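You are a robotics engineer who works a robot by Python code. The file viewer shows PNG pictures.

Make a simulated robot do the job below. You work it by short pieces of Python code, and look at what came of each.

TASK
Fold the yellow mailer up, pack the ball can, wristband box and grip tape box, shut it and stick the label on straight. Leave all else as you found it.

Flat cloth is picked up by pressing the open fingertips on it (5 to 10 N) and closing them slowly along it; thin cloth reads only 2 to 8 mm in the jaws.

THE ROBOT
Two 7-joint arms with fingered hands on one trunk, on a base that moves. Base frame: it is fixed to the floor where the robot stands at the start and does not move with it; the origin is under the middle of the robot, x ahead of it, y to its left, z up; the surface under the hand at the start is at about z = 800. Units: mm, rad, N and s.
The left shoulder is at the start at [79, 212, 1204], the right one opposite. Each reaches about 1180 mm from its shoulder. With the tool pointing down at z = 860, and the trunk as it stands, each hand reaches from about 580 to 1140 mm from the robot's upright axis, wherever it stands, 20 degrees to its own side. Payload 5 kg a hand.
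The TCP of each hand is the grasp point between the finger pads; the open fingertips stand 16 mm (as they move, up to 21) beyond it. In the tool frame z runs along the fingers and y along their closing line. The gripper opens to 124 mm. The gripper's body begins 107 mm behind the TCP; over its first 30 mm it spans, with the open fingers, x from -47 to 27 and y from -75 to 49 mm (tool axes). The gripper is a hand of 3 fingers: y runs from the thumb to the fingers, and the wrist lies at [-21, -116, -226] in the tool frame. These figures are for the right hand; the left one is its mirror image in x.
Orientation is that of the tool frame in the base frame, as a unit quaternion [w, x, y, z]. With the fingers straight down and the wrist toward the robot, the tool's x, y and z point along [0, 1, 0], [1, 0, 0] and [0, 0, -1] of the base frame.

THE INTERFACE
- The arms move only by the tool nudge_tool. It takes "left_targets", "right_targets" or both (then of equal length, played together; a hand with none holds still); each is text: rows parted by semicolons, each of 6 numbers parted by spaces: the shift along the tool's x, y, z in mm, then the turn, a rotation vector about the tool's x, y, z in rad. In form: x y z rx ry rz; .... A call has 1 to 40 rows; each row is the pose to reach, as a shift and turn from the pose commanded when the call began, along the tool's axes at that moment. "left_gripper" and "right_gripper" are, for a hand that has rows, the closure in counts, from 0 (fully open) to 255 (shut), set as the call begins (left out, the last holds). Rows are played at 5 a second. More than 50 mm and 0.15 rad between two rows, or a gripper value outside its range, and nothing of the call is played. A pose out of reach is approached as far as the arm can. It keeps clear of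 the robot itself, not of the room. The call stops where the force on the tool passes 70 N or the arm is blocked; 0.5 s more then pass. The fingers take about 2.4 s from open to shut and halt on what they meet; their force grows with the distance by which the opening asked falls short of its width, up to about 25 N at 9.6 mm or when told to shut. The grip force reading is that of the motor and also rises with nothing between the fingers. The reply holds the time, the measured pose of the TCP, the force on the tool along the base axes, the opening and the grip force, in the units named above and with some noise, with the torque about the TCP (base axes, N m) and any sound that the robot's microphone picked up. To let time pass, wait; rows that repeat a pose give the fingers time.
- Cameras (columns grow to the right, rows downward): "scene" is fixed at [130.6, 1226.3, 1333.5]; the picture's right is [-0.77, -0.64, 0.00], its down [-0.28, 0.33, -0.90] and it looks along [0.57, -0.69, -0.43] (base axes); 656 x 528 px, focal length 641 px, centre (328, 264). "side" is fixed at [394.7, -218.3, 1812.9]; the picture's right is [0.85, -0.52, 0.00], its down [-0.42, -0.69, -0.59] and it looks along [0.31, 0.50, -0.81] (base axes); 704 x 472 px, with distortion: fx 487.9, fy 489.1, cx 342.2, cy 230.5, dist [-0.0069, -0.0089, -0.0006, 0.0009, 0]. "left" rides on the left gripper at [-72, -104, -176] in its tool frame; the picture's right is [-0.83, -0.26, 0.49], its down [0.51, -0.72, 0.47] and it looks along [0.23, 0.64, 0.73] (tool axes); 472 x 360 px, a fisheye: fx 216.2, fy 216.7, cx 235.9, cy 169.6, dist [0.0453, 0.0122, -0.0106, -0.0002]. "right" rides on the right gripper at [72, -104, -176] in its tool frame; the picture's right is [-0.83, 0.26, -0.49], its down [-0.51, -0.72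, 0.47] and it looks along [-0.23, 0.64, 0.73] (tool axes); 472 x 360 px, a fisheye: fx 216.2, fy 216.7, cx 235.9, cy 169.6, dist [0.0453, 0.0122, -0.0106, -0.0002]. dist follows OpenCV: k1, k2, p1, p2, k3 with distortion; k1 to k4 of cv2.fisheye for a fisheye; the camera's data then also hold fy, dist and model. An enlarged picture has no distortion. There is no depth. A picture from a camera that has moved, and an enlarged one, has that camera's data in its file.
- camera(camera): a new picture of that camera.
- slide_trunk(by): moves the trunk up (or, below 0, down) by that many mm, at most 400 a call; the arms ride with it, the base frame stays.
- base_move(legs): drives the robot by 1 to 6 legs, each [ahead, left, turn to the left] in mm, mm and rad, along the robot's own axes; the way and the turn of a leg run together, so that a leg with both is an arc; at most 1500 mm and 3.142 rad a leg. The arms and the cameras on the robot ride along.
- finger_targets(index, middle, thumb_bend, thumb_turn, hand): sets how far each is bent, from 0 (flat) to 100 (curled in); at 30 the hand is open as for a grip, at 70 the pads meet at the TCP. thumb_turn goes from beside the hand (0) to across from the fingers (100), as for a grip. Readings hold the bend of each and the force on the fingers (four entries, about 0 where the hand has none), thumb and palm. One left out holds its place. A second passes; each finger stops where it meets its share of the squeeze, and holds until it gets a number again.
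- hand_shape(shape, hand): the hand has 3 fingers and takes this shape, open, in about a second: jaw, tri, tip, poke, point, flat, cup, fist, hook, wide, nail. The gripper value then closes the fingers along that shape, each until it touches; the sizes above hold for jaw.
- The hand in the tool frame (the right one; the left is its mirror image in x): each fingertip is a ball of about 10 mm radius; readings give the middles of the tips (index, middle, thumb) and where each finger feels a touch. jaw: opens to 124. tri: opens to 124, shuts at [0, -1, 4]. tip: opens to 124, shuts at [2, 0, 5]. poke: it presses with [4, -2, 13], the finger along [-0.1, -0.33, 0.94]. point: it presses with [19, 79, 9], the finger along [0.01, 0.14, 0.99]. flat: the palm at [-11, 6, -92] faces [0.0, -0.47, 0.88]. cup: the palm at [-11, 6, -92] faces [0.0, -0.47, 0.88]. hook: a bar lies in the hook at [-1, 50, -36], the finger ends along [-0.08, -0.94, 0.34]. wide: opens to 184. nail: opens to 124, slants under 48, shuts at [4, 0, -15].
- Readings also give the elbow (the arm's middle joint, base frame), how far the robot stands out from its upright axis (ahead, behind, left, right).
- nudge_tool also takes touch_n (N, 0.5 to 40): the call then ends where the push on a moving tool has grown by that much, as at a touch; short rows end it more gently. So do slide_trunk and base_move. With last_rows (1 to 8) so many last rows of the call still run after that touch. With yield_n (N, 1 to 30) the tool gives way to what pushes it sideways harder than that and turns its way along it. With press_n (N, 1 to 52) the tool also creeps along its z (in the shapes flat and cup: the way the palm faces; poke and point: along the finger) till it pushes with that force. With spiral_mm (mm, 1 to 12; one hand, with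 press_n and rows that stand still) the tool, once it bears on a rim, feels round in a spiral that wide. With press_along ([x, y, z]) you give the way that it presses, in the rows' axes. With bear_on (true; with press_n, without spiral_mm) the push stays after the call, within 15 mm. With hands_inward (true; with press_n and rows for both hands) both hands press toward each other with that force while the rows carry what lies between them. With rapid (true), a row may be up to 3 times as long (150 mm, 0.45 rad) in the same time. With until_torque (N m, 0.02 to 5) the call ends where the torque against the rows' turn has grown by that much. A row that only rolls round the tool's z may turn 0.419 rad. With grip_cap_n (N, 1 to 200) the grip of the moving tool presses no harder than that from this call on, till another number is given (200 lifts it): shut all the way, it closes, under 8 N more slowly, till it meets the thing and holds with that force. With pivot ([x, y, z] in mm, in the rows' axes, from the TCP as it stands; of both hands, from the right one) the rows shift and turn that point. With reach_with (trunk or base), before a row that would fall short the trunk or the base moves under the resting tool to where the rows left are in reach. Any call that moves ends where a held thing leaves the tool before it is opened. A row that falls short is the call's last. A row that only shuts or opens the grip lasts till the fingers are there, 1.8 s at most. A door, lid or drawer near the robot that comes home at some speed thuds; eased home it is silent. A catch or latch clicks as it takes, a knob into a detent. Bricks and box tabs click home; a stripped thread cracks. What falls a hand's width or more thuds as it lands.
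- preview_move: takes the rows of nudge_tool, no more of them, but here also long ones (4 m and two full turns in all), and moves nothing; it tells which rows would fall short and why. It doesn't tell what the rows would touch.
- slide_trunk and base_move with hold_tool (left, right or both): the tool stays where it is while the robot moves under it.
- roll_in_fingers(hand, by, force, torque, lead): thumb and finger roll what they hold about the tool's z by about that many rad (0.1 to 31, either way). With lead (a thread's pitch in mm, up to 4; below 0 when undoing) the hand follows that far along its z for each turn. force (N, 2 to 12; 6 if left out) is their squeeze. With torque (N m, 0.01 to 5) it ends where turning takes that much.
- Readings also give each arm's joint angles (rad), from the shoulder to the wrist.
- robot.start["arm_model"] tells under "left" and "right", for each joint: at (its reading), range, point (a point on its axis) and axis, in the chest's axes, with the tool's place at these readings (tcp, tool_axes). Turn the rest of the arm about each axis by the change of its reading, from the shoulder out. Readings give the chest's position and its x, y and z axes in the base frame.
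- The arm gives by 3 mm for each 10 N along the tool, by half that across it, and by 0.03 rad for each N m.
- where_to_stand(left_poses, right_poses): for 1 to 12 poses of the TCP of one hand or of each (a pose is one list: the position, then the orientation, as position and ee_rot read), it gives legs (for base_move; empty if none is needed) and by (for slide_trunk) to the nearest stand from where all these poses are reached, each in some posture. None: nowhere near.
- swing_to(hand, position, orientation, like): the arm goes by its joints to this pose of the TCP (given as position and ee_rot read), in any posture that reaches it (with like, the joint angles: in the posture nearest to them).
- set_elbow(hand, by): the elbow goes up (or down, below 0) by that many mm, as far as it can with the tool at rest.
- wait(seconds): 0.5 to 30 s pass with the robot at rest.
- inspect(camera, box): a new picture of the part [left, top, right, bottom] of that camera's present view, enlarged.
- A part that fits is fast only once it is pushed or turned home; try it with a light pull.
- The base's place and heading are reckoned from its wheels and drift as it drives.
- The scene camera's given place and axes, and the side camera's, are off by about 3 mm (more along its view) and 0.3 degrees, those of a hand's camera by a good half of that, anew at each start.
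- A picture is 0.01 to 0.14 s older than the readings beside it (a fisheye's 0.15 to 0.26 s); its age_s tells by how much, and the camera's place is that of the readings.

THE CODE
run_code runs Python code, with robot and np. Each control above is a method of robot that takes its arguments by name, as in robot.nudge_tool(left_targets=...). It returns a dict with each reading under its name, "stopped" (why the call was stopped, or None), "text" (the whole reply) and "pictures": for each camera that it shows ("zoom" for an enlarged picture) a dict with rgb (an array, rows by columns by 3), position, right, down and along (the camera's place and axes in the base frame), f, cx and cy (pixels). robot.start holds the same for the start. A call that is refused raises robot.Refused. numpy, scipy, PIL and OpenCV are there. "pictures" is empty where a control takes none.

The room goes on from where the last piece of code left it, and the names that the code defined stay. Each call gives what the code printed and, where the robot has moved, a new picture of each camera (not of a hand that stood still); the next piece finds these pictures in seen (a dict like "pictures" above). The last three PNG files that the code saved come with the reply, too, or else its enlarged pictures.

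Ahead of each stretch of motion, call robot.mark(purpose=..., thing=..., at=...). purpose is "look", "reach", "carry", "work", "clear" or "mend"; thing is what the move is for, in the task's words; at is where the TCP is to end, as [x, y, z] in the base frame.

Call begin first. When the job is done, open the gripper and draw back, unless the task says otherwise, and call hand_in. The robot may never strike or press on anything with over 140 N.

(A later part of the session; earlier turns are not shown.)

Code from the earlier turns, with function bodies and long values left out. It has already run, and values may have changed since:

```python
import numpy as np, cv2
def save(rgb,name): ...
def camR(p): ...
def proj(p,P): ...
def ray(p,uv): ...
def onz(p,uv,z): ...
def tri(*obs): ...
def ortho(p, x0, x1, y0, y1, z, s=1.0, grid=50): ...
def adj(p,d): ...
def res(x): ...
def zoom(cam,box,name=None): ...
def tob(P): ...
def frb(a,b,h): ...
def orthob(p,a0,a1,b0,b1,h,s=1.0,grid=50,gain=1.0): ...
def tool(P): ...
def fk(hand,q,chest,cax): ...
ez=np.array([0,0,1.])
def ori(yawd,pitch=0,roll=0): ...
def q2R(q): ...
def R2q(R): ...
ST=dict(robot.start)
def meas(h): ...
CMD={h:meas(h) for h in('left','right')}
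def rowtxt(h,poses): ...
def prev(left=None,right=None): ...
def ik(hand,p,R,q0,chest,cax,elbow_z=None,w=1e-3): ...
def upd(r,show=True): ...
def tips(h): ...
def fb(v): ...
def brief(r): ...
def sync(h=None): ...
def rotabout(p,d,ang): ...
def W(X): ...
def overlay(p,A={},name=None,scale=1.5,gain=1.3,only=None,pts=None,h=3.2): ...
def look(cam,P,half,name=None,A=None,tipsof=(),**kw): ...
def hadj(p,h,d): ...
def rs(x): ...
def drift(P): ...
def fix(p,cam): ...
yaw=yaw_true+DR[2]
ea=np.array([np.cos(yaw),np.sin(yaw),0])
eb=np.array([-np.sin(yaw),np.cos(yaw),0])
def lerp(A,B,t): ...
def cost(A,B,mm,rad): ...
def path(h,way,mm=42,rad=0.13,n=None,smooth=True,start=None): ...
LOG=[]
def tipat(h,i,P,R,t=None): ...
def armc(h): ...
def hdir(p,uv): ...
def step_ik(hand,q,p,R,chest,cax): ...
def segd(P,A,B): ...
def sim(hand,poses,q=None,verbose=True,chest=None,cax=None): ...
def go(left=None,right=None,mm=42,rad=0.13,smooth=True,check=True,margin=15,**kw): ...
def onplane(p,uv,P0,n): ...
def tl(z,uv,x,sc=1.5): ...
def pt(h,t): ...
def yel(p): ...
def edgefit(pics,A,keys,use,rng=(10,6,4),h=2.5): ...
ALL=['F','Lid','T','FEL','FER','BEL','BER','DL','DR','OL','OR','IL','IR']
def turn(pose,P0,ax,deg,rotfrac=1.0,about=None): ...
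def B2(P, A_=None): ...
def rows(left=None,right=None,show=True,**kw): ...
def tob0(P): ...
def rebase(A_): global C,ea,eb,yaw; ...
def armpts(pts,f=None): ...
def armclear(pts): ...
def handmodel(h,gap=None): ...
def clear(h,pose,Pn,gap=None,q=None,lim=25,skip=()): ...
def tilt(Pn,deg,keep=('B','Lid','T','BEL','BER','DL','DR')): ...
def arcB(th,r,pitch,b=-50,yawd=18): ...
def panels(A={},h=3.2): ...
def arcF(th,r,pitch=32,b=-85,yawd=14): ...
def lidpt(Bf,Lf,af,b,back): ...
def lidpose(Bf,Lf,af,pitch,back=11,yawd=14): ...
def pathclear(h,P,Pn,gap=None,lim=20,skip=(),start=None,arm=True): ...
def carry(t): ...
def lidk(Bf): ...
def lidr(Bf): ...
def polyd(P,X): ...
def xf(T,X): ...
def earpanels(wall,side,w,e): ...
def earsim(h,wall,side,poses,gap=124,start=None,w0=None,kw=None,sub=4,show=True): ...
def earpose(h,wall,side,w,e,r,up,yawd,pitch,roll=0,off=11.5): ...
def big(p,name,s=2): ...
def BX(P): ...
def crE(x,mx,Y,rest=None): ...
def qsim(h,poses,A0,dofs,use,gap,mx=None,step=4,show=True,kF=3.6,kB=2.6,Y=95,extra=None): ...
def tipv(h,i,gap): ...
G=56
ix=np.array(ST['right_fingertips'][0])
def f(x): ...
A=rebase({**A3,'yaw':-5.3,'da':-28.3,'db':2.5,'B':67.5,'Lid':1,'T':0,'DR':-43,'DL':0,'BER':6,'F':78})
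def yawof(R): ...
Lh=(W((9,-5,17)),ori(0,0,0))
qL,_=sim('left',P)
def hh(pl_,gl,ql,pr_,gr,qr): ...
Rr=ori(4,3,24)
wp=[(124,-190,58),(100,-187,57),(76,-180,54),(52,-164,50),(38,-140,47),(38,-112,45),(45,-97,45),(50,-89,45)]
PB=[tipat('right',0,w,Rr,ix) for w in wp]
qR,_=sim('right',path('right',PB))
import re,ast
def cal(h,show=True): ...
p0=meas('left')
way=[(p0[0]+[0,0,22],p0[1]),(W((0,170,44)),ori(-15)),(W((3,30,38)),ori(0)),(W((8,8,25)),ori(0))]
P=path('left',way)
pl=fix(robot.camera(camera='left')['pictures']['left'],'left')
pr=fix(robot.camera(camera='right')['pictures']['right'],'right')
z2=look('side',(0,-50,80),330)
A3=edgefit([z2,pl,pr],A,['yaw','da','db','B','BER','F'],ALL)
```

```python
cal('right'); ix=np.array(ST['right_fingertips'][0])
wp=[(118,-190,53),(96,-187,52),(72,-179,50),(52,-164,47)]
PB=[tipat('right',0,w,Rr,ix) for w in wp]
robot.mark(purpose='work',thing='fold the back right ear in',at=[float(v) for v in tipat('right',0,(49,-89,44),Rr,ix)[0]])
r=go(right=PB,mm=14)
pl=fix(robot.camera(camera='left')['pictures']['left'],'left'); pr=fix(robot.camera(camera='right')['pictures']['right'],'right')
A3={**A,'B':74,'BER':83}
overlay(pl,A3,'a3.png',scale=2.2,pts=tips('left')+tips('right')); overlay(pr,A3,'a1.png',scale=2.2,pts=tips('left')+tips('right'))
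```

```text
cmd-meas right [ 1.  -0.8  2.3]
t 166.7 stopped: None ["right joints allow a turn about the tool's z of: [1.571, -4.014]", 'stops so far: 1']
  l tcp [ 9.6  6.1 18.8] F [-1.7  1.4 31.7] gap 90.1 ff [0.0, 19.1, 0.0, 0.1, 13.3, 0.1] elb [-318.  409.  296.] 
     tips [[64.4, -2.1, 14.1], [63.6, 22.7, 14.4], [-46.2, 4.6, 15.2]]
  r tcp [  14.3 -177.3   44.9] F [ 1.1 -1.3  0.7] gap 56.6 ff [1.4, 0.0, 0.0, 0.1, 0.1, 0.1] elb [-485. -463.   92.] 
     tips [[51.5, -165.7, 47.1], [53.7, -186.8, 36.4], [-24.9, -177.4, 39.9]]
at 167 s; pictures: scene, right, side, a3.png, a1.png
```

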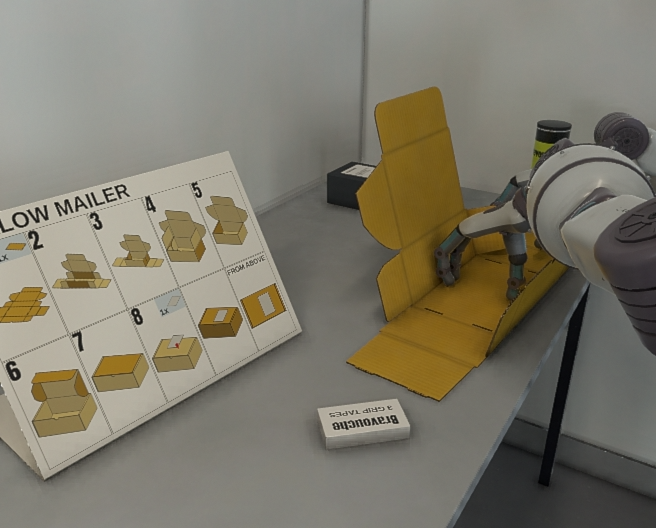

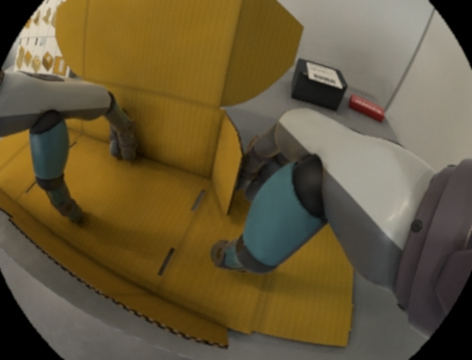

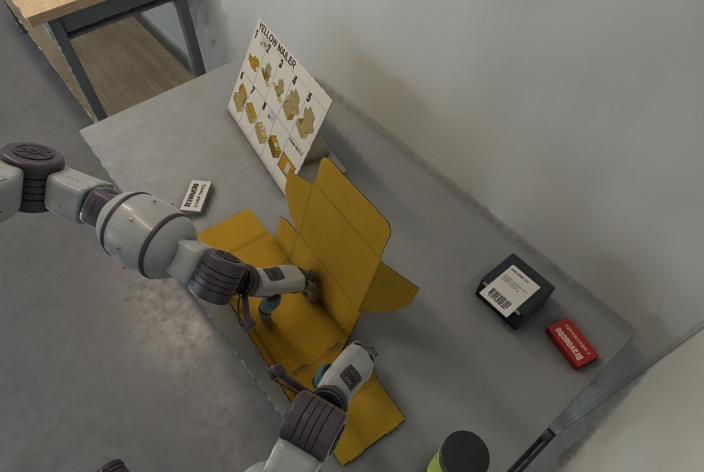

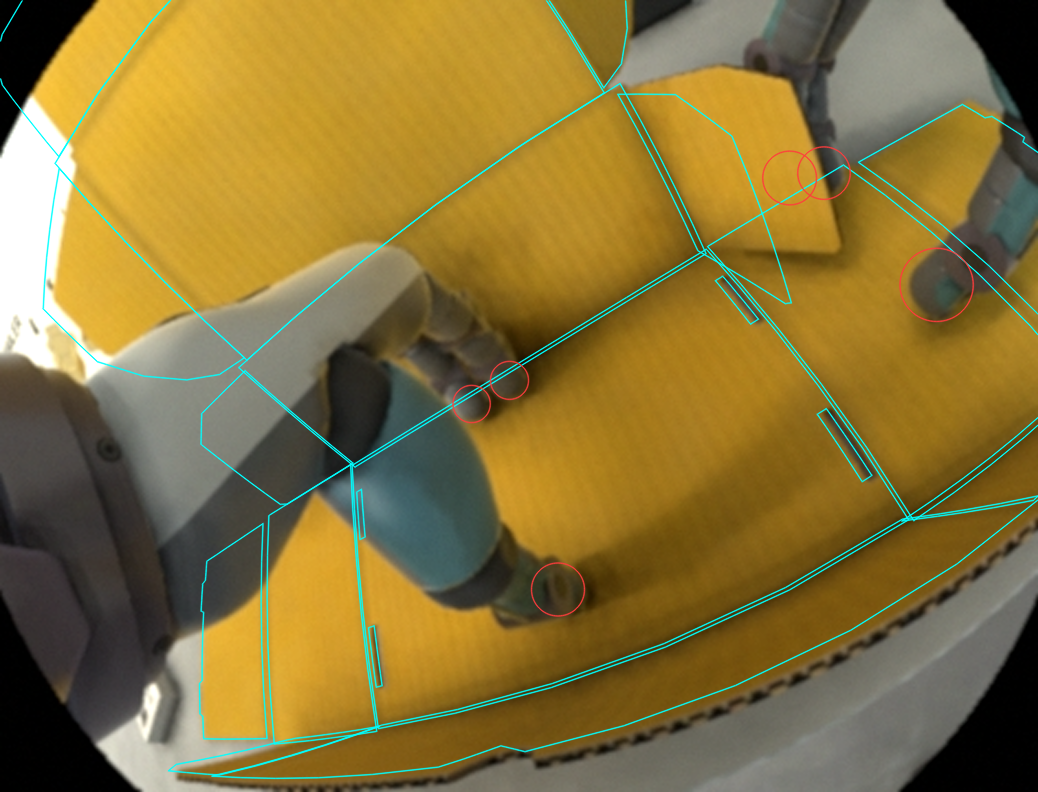

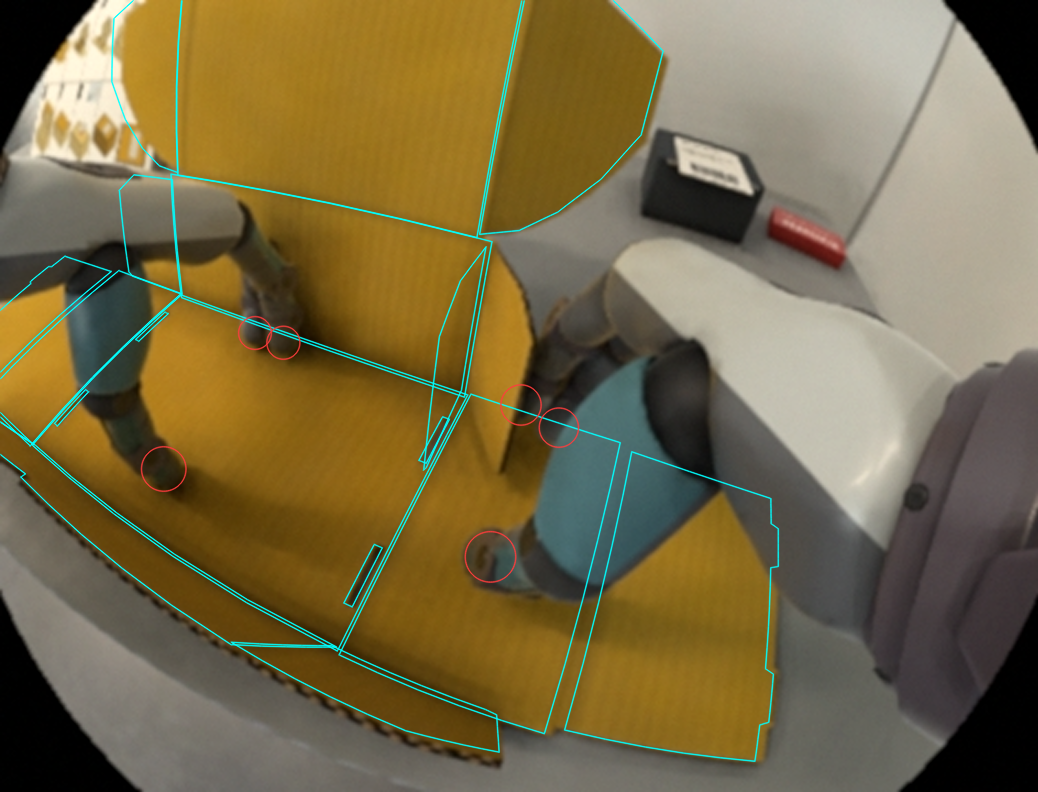

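```python
wp=[(39,-140,46),(38,-112,45),(45,-97,45),(50,-87,45)]
PB=[tipat('right',0,w,Rr,ix) for w in wp]
r=go(right=PB,mm=14)
pl=fix(robot.camera(camera='left')['pictures']['left'],'left'); z2=look('side',(20,-80,60),200)
A3={**A,'B':57,'BER':134}
overlay(pl,A3,'a3.png',scale=2.2,pts=tips('left')+tips('right')); overlay(z2,A3,'a1.png',scale=1.5,pts=tips('left')+tips('right'))
th=np.array(ST['right_fingertips'][2]); Rf=ori(2,15,18)
wp=[(-112,-220,26),(-108,-190,24),(-88,-188,24),(-62,-181,24),(-42,-162,26),(-31,-138,30),(-30,-112,33),(-36,-96,35),(-40,-88,35)]
PF=[tipat('right',2,w,Rf,th) for w in wp]
o,mx=qsim('right',PF,{**A,'BER':76},['F','FER','B','BER'],['B','BER','F','FER','DR'],G,mx={'BER':133},Y=105)
qR,_=sim('right',path('right',PF)); print(hh(meas('left'),90,ST['left_joint angles'],PF[-1],56,qR))
```

```text
t 169.3 stopped: None ["right joints allow a turn about the tool's z of: [1.222, -4.189]", 'stops so far: 1']
  l tcp [10.6  5.9 19.9] F [-3.9  1.7 30. ] gap 88.7 ff [0.0, 17.8, 0.1, 0.0, 12.5, 0.0] elb [-316.  406.  300.] 
     tips [[65.3, -2.2, 15.2], [64.9, 22.4, 15.5], [-44.8, 5.1, 16.6]]
  r tcp [  13.1 -100.2   46.8] F [-0.7  0.   1.3] gap 56.3 ff [0.8, 0.0, 0.0, 0.0, 0.0, 0.0] elb [-470. -406.   75.] 
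     tips [[49.7, -89.4, 48.5], [52.6, -109.6, 38.3], [-26.0, -100.5, 41.7]]
1 F 78 FER 0 B 68 BER 76 []
2 F 80 FER 8 B 67 BER 76 ['FER:thumb0 h23 -0']
3 F 83 FER 31 B 67 BER 76 ['FER:thumb0 h23 -0']
4 F 83 FER 58 B 67 BER 76 ['FER:thumb0 h25 -1']
5 F 79 FER 85 B 68 BER 91 ['BER:index0 h51 -0', 'FER:thumb0 h29 -1']
6 F 73 FER 110 B 62 BER 115 ['BER:index0 h54 -0', 'FER:thumb4 h54 -0']
7 F 67 FER 126 B 60 BER 125 ['BER:index0 h56 -0', 'FER:thumb4 h56 -0']
8 F 66 FER 134 B 60 BER 128 ['BER:index0 h56 -0', 'FER:thumb4 h56 -0']
right q [ 0.08  0.09 -0.24  2.19 -0.13 -1.07  0.59] err 0.0 elbow [-543. -362.   70.] wrist [-170. -176.  220.] {'can': 204, 'tab': 137, 'wall': 98, 'board': 544}
(19, 'cam', 'cam')
at 169 s; pictures: scene, right, side, a3.png, a1.png
```

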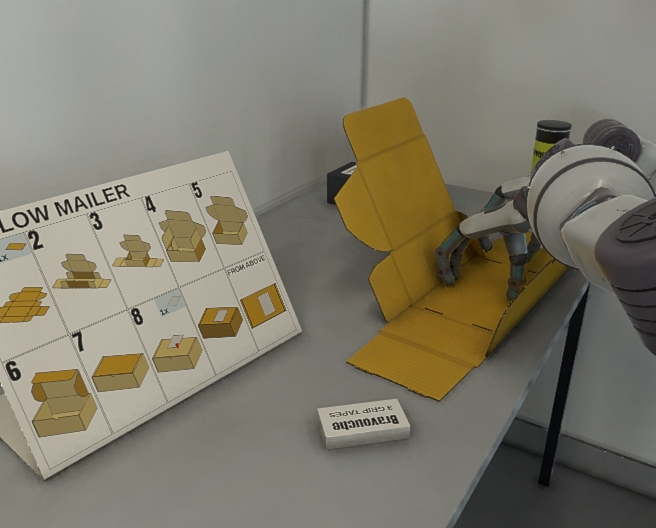

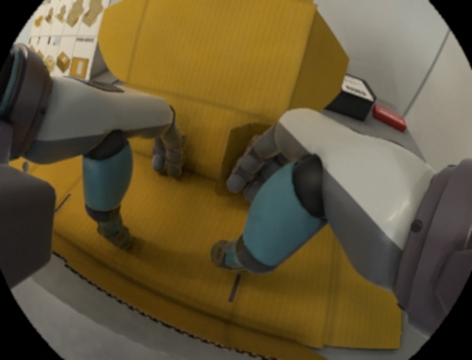

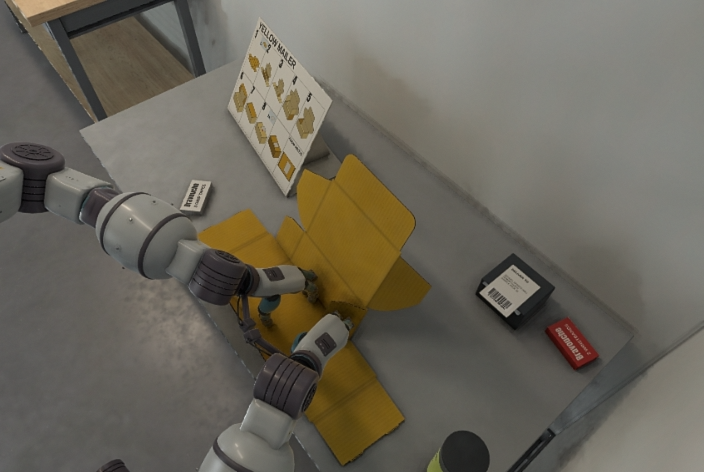

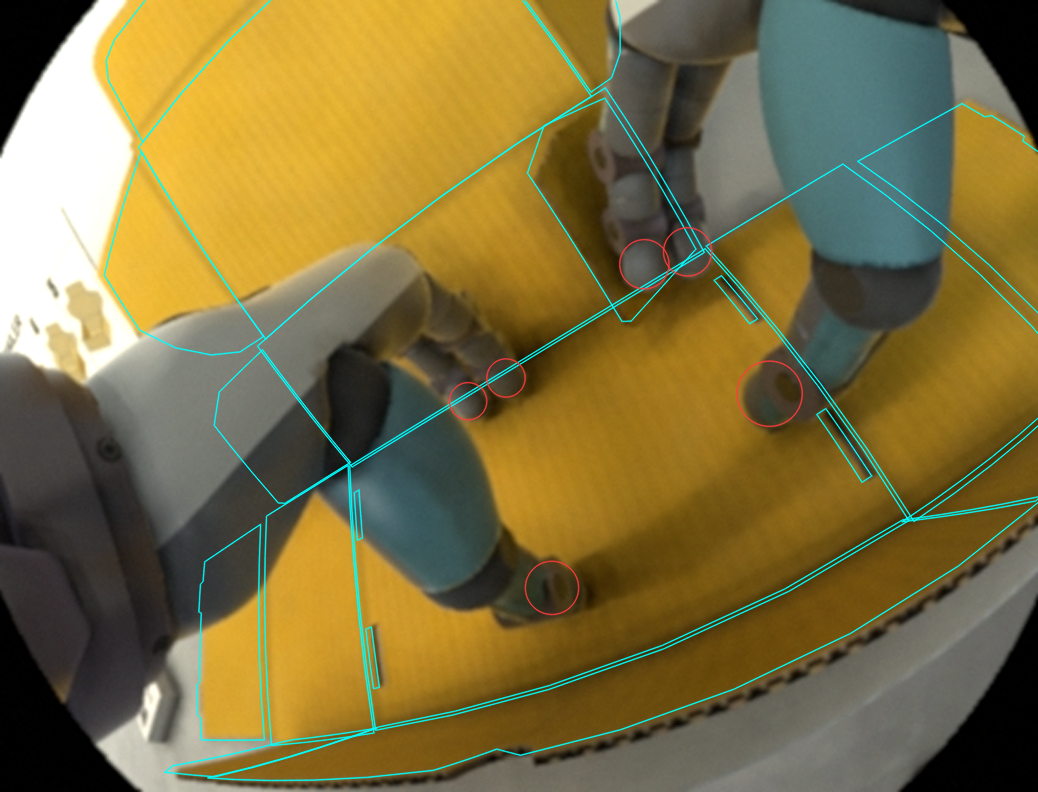

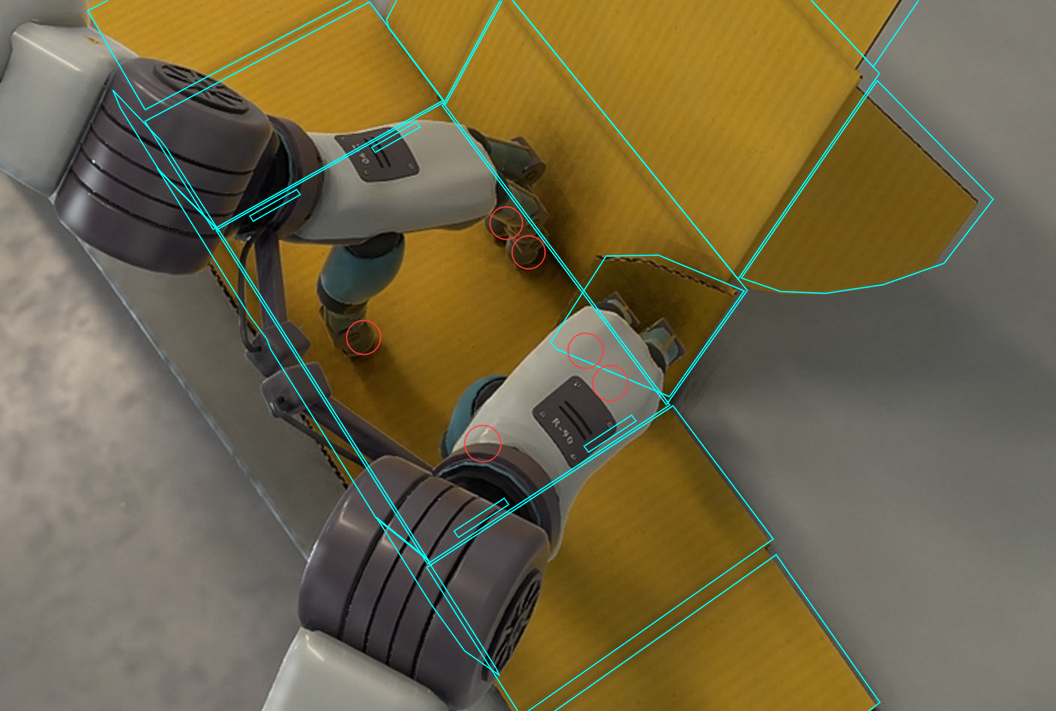

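```python
print(LOG[-1][-900:])
print('now',hh(meas('left'),90,ST['left_joint angles'],meas('right'),56,ST['right_joint angles']))
for Rf in(ori(2,15,18),ori(8,15,26),ori(12,15,24),ori(5,15,30)):
    PF=[tipat('right',2,w,Rf,th) for w in wp]
    way=[tipat('right',2,(-30,-190,42),Rr,th),tipat('right',2,(-55,-224,32),Rf,th)]+PF
    P=path('right',way); qR,w=sim('right',P); print(hh(meas('left'),90,ST['left_joint angles'],PF[-1],56,qR),prev(right=P)['text'][:200])
    print([BX(PF[-1][0]+Rf@np.array(t)).round(0) for t in ST['right_fingertips']])
```

```text
1]
left_elbow: [206.9, 671.8, 1099.8]
right_position: [565.8, 185.5, 846.8]
right_ee_rot: [-0.141, 0.647, 0.732, 0.16]
right_force: [-0.7, 0.0, 1.3]
right_ft_torque: [0.02, -0.02, 0.04]
right_finger_gap: 56.3
right_gripper_force: 0.1
right_shape: jaw
right_bend: [53.0, 52.0, 52.0, 100.0]
right_finger forces: [0.8, 0.0, 0.0, 0.0, 0.0, 0.0]
right_fingertips: [[8.0, 37.1, 3.9], [-14.8, 38.4, 4.8], [0.4, -39.3, 3.5]]
right_touch: [[14.1, 45.9, 8.2], -, -]
right_joint angles: [0.201, 0.211, -0.19, 2.119, 0.246, -1.218, 0.578]
right_elbow: [101.2, -148.2, 874.6]
right joints allow a turn about the tool's z of: [1.222, -4.189]
trunk travel left (down, up): [-530.0, 34.0]
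robot x, y, heading: [-17.9, 133.2, 0.253]
stands out: [690.0, 260.0, 545.0, 378.0]
chest position: [-9.4, 137.7, 1351.2]
chest axes: [[0.9381, 0.243, -0.2469], [-0.2508, 0.968, -0.0002], [0.239, 0.0621, 0.969]]
stops so far: 1
now (21, 'cam', 'cam')
right q [ 0.07  0.06 -0.22  2.19 -0.13 -1.06  0.56] err 0.0 elbow [-549. -349.   70.] wrist [-170. -176.  220.] {'can': 150, 'tab': 137, 'wall': 86, 'board': 544}
(19, 'cam', 'cam') every row is in reach
right fingertips at the last pose, as now bent (base frame): [[585.0, 203.0, 856.0], [589.0, 181.0, 848.0], [512.0, 194.0, 835.0]]
[array([ 34., -84.,  56.]), array([  36., -106.,   48.]), array([-40., -88.,  35.])]
right q [ 0.07  0.12 -0.16  2.16  0.15 -0.98  0.49] err 0.1 elbow [-545. -380.   72.] wrist [-157. -213.  207.] {'can': 146, 'tab': 125, 'wall': 63, 'board': 558}
(31, 'cam', 'cam') every row is in reach
right fingertips at the last pose, as now bent (base frame): [[585.0, 207.0, 856.0], [590.0, 188.0, 845.0], [512.0, 194.0, 835.0]]
[array([ 33., -79.,  56.]), array([ 38., -99.,  45.]), array([-40., -88.,  35.])]
right q [ 0.09  0.17 -0.18  2.16  0.2  -0.99  0.45] err 0.1 elbow [-529. -398.   74.] wrist [-149. -215.  210.] {'can': 144, 'tab': 128, 'wall': 46, 'board': 556}
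(32, 'cam', 'cam') every row is in reach
right fingertips at the last pose, as now bent (base frame): [[583.0, 213.0, 856.0], [590.0, 193.0, 846.0], [512.0, 194.0, 835.0]]
[array([ 32., -74.,  56.]), array([ 38., -93.,  46.]), array([-40., -88.,  35.])]
right q [ 0.04  0.09 -0.13  2.16  0.16 -0.94  0.52] err 0.1 elbow [-560. -367.   72.] wrist [-162. -219.  199.] {'can': 146, 'tab': 118, 'wall': 75, 'board': 564}
(35, 'cam', 'cam') every row is in reach
right fingertips at the last pose, as now bent (base frame): [[585.0, 202.0, 856.0], [589.0, 183.0, 844.0], [512.0, 194.0, 835.0]]
[array([ 34., -85.,  56.]), array([  37., -104.,   44.]), array([-40., -88.,  35.])]
at 169 s; pictures: scene, side
```

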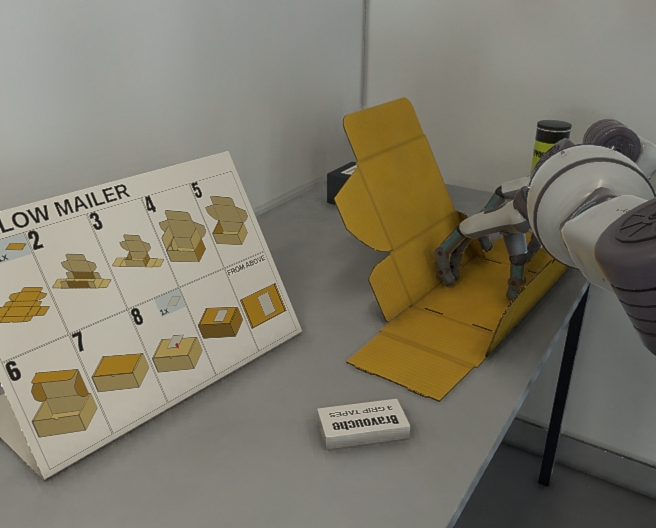

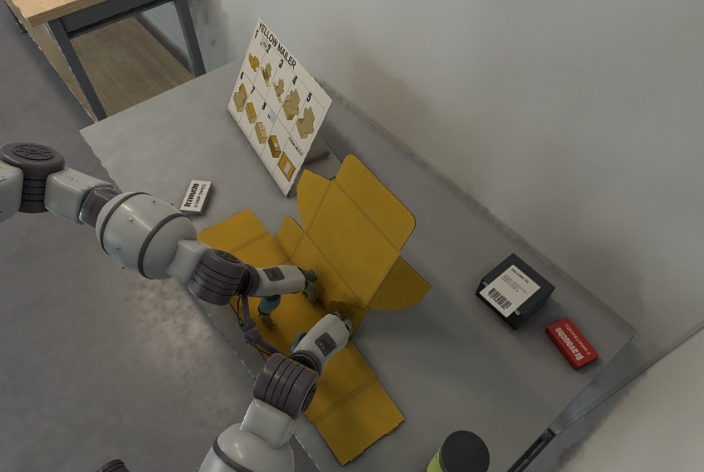

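```python
Rf=ori(2,15,28)
way=[tipat('right',2,(-32,-190,42),Rr,th),tipat('right',2,(-52,-226,32),Rf,th),tipat('right',2,(-112,-224,26),Rf,th),tipat('right',2,(-110,-192,24),Rf,th)]
P=path('right',way,mm=32); print(pathclear('right',P,panels({**A,'BER':76}),gap=56,lim=12,skip=('BER',)))
robot.mark(purpose='reach',thing='front right ear of the yellow mailer',at=[float(v) for v in way[-1][0]])
r=go(right=way,mm=32)
pl=fix(robot.camera(camera='left')['pictures']['left'],'left'); pr=fix(robot.camera(camera='right')['pictures']['right'],'right')
A3={**A,'BER':76}
overlay(pl,A3,'a3.png',scale=2.2,pts=tips('left')+tips('right')); overlay(pr,A3,'a1.png',scale=2.2,pts=tips('left')+tips('right'))
```

```text
{'FER:thumb': (9, 6)}
t 171.4 stopped: None ["right joints allow a turn about the tool's z of: [0.175, -1.047]", 'stops so far: 1']
  l tcp [10.9  5.9 20.2] F [-3.   1.9 30.9] gap 91.0 ff [0.0, 18.3, 0.0, 0.0, 12.7, 0.0] elb [-316.  404.  299.] 
     tips [[65.6, -2.2, 15.5], [65.2, 22.4, 15.8], [-44.5, 5.6, 15.7]]
  r tcp [ -74.6 -197.8   34.7] F [-0.8 -0.2 -0.9] gap 55.9 ff [0.0, 0.0, 0.0, 0.0, 0.0, 0.1] elb [-651. -455.  111.] 
     tips [[-37.8, -191.2, 43.3], [-35.6, -211.8, 32.6], [-111.8, -192.6, 22.8]]
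at 171 s; pictures: scene, right, side, a3.png, a1.png
```

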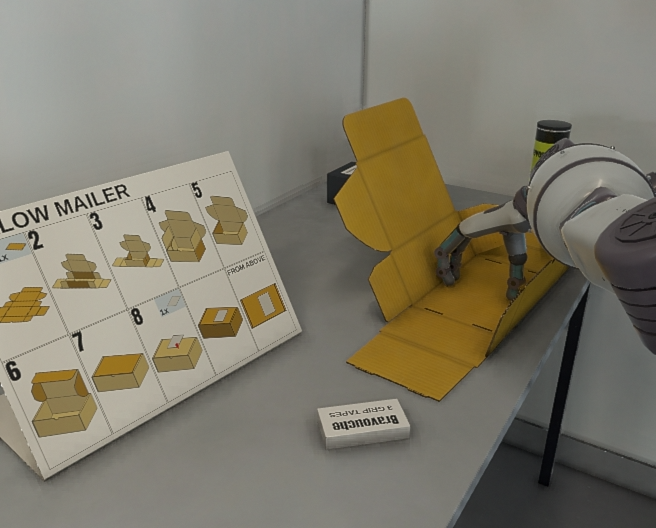

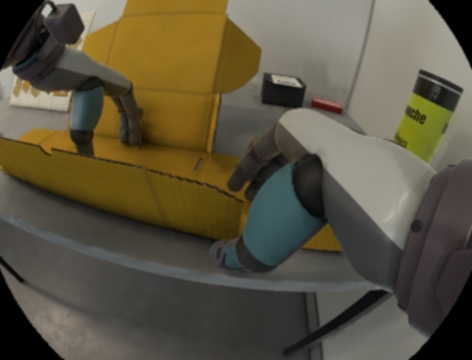

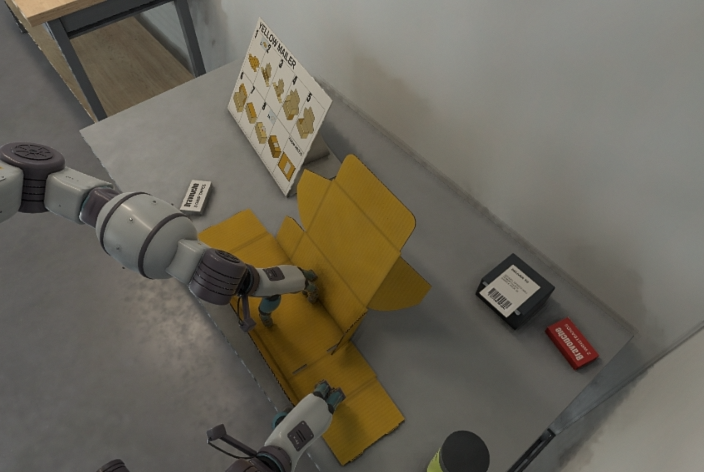

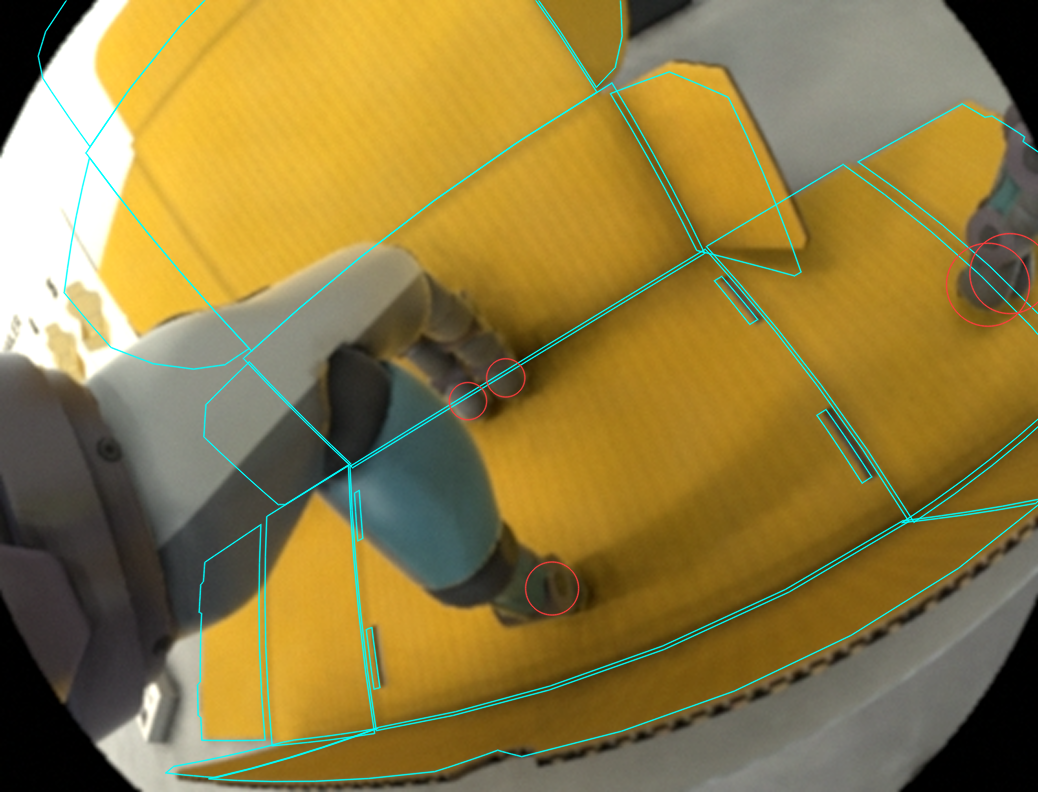

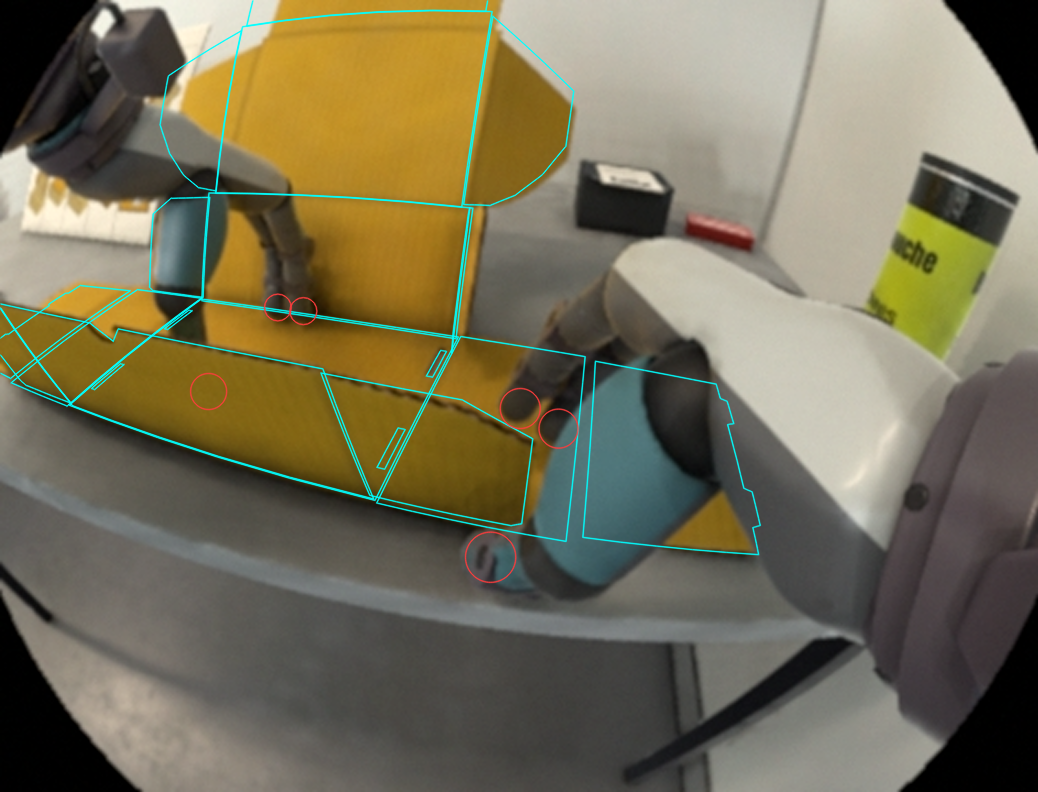

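```python
A3=edgefit([pl,pr],{**A,'B':61,'BER':73},['B','BER','F','Lid'],ALL); A.update(B=A3['B'],BER=A3['BER'],F=A3['F'],Lid=A3['Lid'])
wp=[(-108,-190,24),(-88,-188,24),(-62,-181,24),(-42,-162,26),(-31,-138,30),(-30,-112,33),(-36,-96,35),(-40,-87,35)]
for g in(56,24):
    PF=[tipat('right',2,w,Rf,tipv('right',2,g)) for w in wp]
    o,mx=qsim('right',PF,A,['F','FER','B','BER'],['B','BER','F','FER','DR'],g,mx={'BER':131},Y=100,kB=2.3); print()
```

```text
fit {'B': 64.98, 'BER': 70.14, 'F': 77.92, 'Lid': -7.11} 242 med 1.2
1 F 80 FER 7 B 65 BER 74 ['FER:thumb0 h24 -0']
2 F 83 FER 30 B 65 BER 74 ['FER:thumb0 h24 -0']
3 F 83 FER 58 B 65 BER 74 ['FER:thumb0 h26 -1']
4 F 79 FER 85 B 66 BER 87 ['BER:index0 h51 -0', 'FER:thumb0 h30 -1']
5 F 75 FER 111 B 60 BER 112 ['BER:index0 h54 -0', 'FER:thumb0 h33 -1']
6 F 72 FER 127 B 59 BER 121 ['BER:index0 h56 -0', 'FER:thumb0 h35 -0']
7 F 69 FER 135 B 59 BER 126 ['BER:index0 h56 -0', 'FER:thumb0 h35 -0']

1 F 80 FER 7 B 65 BER 74 ['FER:thumb0 h24 -0']
2 F 83 FER 30 B 65 BER 74 ['FER:thumb0 h24 -0']
3 F 83 FER 58 B 65 BER 74 ['FER:thumb0 h26 -1']
4 F 80 FER 85 B 61 BER 72 ['BER:middle2 h39 -0', 'FER:thumb0 h30 -1']
5 F 74 FER 111 B 55 BER 91 ['BER:middle3 h46 -0', 'FER:thumb0 h33 -0']
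6 F 66 FER 128 B 60 BER 102 ['BER:middle2 h44 -0', 'FER:thumb4 h52 -0']
7 F 61 FER 136 B 62 BER 107 ['BER:middle4 h52 -0', 'FER:thumb4 h52 -0']
at 171 s; pictures: none, as the robot has not moved
```

```python
cal('right')
PF=[tipat('right',2,w,Rf,th) for w in [(-100,-189,24),(-86,-187,24),(-62,-180,24),(-46,-166,26)]]
robot.mark(purpose='work',thing='fold the front right ear in',at=[float(v) for v in tipat('right',2,(-40,-87,35),Rf,th)[0]])
r=go(right=PF,mm=14)
pr=fix(robot.camera(camera='right')['pictures']['right'],'right')
A3={**A,'F':83,'FER':53}
overlay(pr,A3,'a1.png',scale=2.2,pts=tips('left')+tips('right'))
```

```text
cmd-meas right [ 1.8 -0.4  0.8]
t 173.1 stopped: None ["right joints allow a turn about the tool's z of: [0.349, -1.047]", 'stops so far: 1']
  l tcp [10.7  5.8 19.9] F [-3.8  1.8 30.2] gap 88.6 ff [0.1, 17.9, 0.1, 0.0, 12.4, 0.1] elb [-317.  409.  298.] 
     tips [[65.4, -2.3, 15.3], [65.0, 22.3, 15.6], [-44.8, 4.6, 16.2]]
  r tcp [  -8.7 -172.4   37.5] F [-1.6 -0.8  0.3] gap 55.1 ff [0.1, 0.0, 0.1, 0.1, 1.2, 0.0] elb [-572. -443.   88.] 
     tips [[28.2, -166.1, 46.0], [30.1, -186.8, 35.4], [-44.8, -167.3, 25.3]]
at 173 s; pictures: scene, right, side, a1.png
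```

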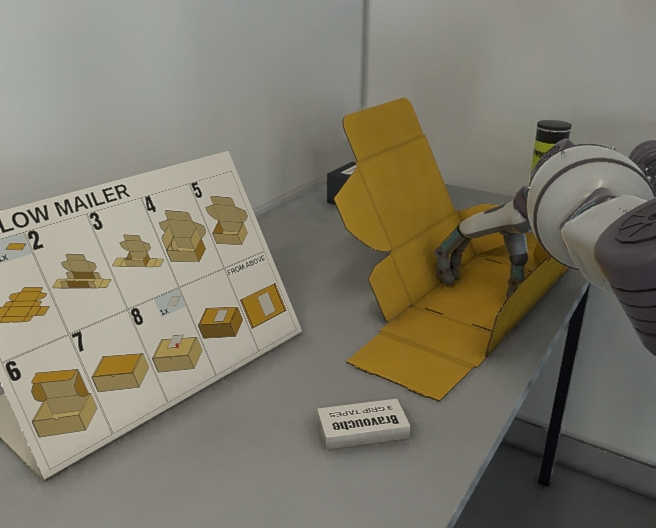

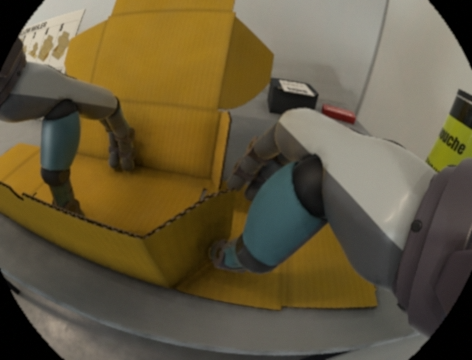

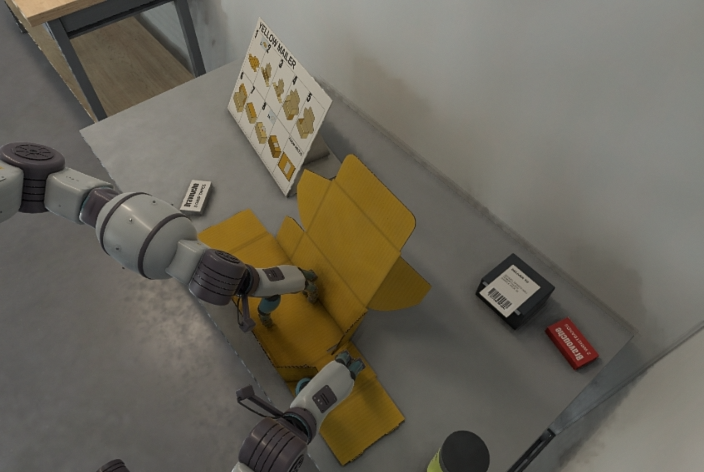

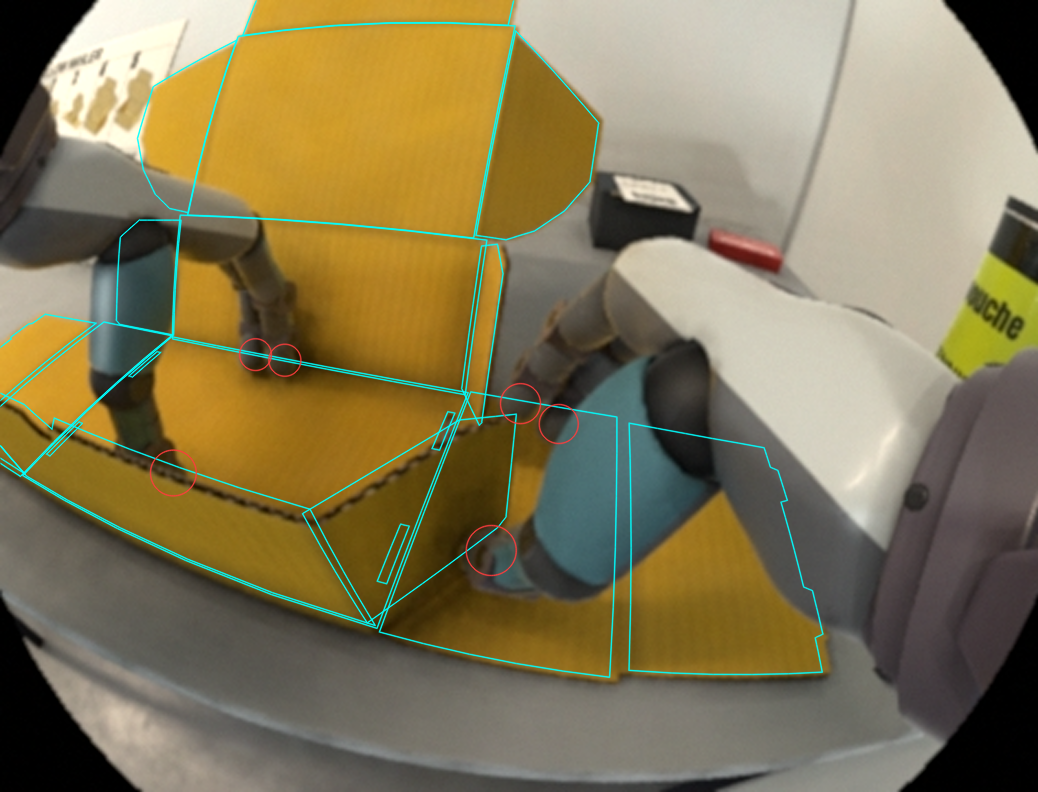

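```python
PF=[tipat('right',2,w,Rf,th) for w in [(-32,-140,30),(-30,-112,33),(-36,-96,35),(-41,-87,35)]]
r=go(right=PF,mm=14)
pl=fix(robot.camera(camera='left')['pictures']['left'],'left'); pr=fix(robot.camera(camera='right')['pictures']['right'],'right')
A3={**A,'F':69,'FER':135,'B':59,'BER':126}
overlay(pr,A3,'a1.png',scale=2.2,pts=tips('left')+tips('right'));overlay(pl,A3,'a3.png',scale=2.2,pts=tips('left')+tips('right'))
```

```text
t 175.2 stopped: None ["right joints allow a turn about the tool's z of: [0.349, -1.222]", 'stops so far: 1']
  l tcp [10.8  6.  19.9] F [-3.4  1.8 31.7] gap 90.0 ff [0.0, 18.1, 0.0, 0.0, 14.2, 0.0] elb [-318.  408.  300.] 
     tips [[65.5, -2.1, 15.1], [65.1, 22.5, 15.4], [-45.4, 4.7, 15.8]]
  r tcp [ -2.5 -92.5  48.9] F [ 0.3 -0.3  1. ] gap 55.7 ff [0.8, 0.0, 0.1, 0.0, 0.9, 0.0] elb [-532. -423.   79.] 
     tips [[33.9, -84.8, 56.6], [36.3, -106.7, 46.5], [-38.8, -85.8, 37.4]]
at 175 s; pictures: scene, right, side, a1.png, a3.png
```

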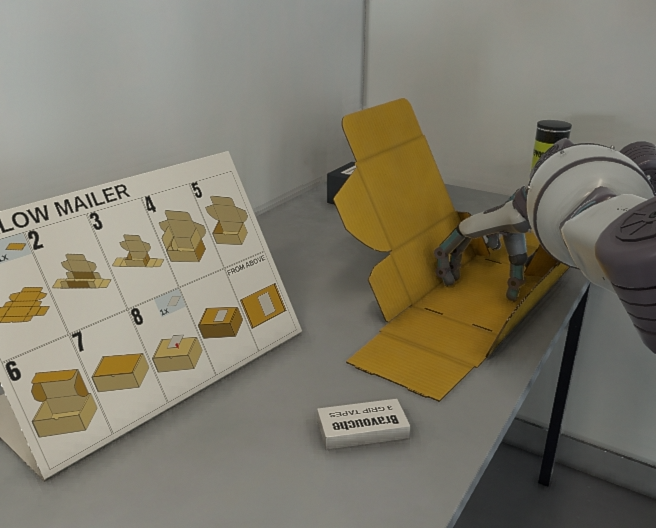

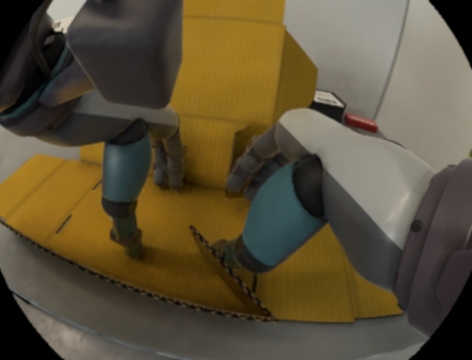

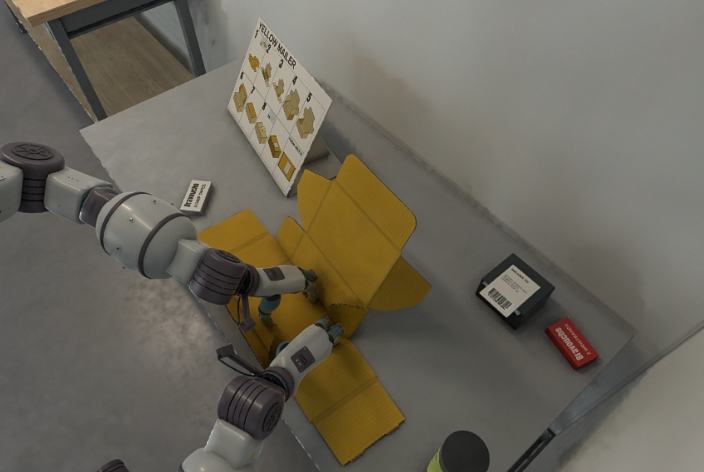

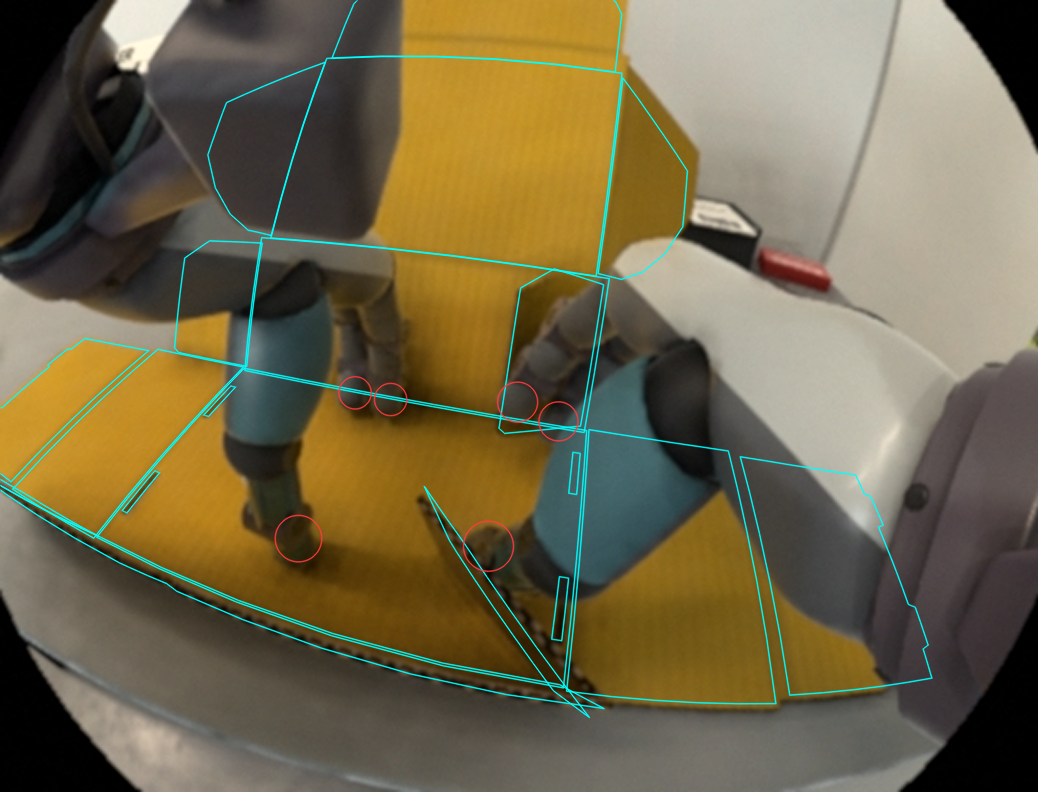

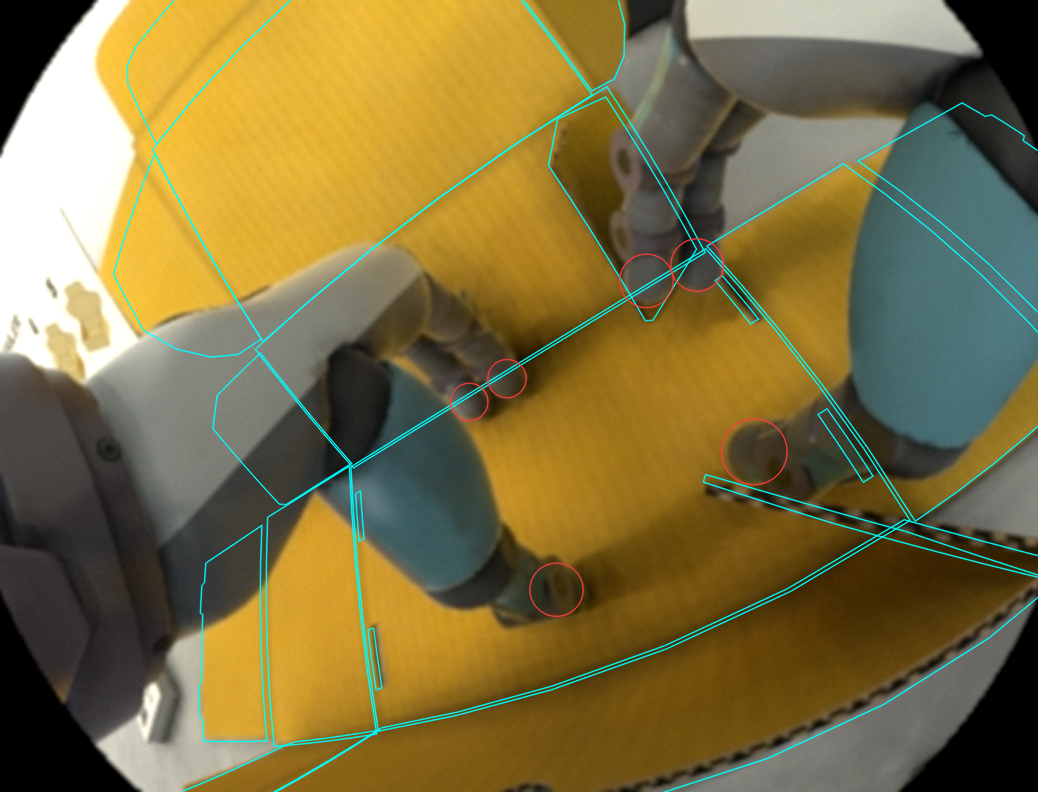

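```python
A.update(B=60,Lid=0,BER=72,FER=75,F=75)
cal('right'); cal('left')
R1=[tipat('right',2,(-35,-128,38),Rf,th),tipat('right',2,(-38,-172,55),Rf,th),tipat('right',2,(-42,-168,135),ori(0,8,16),th)]
R2=[(W((2,-110,158)),ori(0,3,5)),(W((2,-22,130)),ori(0)),(W((6,-15,60)),ori(0)),(W((9,-15,25)),ori(0))]
ixL=tipv('left',0,56); thL=tipv('left',2,56); Rl=ori(-4,2,-27)
p0=meas('left')
L2=[(p0[0]+[0,0,22]-4*ea,p0[1]),(W((8,150,60)),ori(-2,0,-14)),tipat('left',0,(70,228,62),Rl,ixL),tipat('left',0,(146,228,58),Rl,ixL),tipat('left',0,(146,193,56),Rl,ixL)]
P1=path('right',R1,mm=34); q1,_=sim('right',P1)
n=max(len(path('left',L2)),len(path('right',R2,start=P1[-1])))
PR=path('right',R2,start=P1[-1],n=n); PL=path('left',L2,n=n); print(n)
print(pathclear('right',P1[2:]+PR,panels(A),gap=90,lim=14,start=P1[1],skip=('base',),arm=False))
print(pathclear('left',PL,panels(A),gap=70,lim=14,skip=('base',)))
qR,_=sim('right',PR,q=q1); qL,_=sim('left',PL)
print([hh(a_,70,None,b_,90,None)[0] for a_,b_ in zip(PL,PR)])
wp=[(146,193,56),(122,190,53),(96,187,52),(72,179,50),(52,164,47),(39,140,46),(38,112,45),(45,97,45),(50,87,45)]
PBL=[tipat('left',0,w,Rl,ixL) for w in wp]
o,mx=qsim('left',PBL,A,['B','BEL','DL'],['B','BEL','DL','Lid','F','FEL'],56,Y=95,kB=2.0,extra=lambda Pn,d:max(d['B']-77,0)**2)
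q2,_=sim('left',path('left',PBL,start=PL[-1]),q=qL); print(hh(PBL[-1],56,q2,R2[-1],90,qR))
```

```text
cmd-meas right [-0.7 -0.7 -2.2]
cmd-meas left [ -1.6   1.3 -15.8]
right q [ 0.24  0.4  -0.22  2.36  0.15 -1.44  0.76] err 0.3 elbow [-441. -487.  103.] wrist [-150. -248.  337.] {'can': 188, 'tab': 133, 'wall': 64, 'board': 584}
9
{'FER:thumb': (12, 1), 'BER:index': (3, 1), 'B:middle': (8, 12), 'B:index': (12, 12)}
{'BEL:index': (12, 8)}
right q [ 0.47  0.2  -0.64  1.96 -0.19 -1.59  0.82] err 0.0 elbow [-360. -364.   93.] wrist [-107.  -36.  251.] {'can': 224, 'tab': 124, 'wall': 93, 'board': 421}
left q [ 1.31  0.93 -1.51  1.59  1.37 -0.44  0.52] err 0.0 elbow [-384.  505.  397.] wrist [ -6. 333. 242.] {'can': 434, 'tab': 161, 'wall': 503, 'board': 188}
[75, 84, 85, 92, 108, 139, 173, 183, 162]
1 B 64 BEL 3 DL -0 ['BEL:index6 h75 -0']
2 B 74 BEL 13 DL -0 ['BEL:index7 h80 -0']
3 B 77 BEL 30 DL -0 ['BEL:index0 h50 -0']
4 B 77 BEL 54 DL -0 ['BEL:index0 h47 -1']
5 B 62 BEL 84 DL -0 ['BEL:index0 h46 -1']
6 B 57 BEL 110 DL -0 ['BEL:index0 h45 -1']
7 B 54 BEL 125 DL -0 ['BEL:index0 h45 -1']
8 B 52 BEL 134 DL -0 ['BEL:index0 h45 -1']
left q [ 1.13  0.95 -1.41  1.9   0.76 -0.55  1.08] err 0.0 elbow [-422.  506.  357.] wrist [-102.  227.  231.] {'can': 594, 'tab': 150, 'wall': 540, 'board': 218}
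(33, 'cam', 'cam')
at 175 s; pictures: scene, side
```

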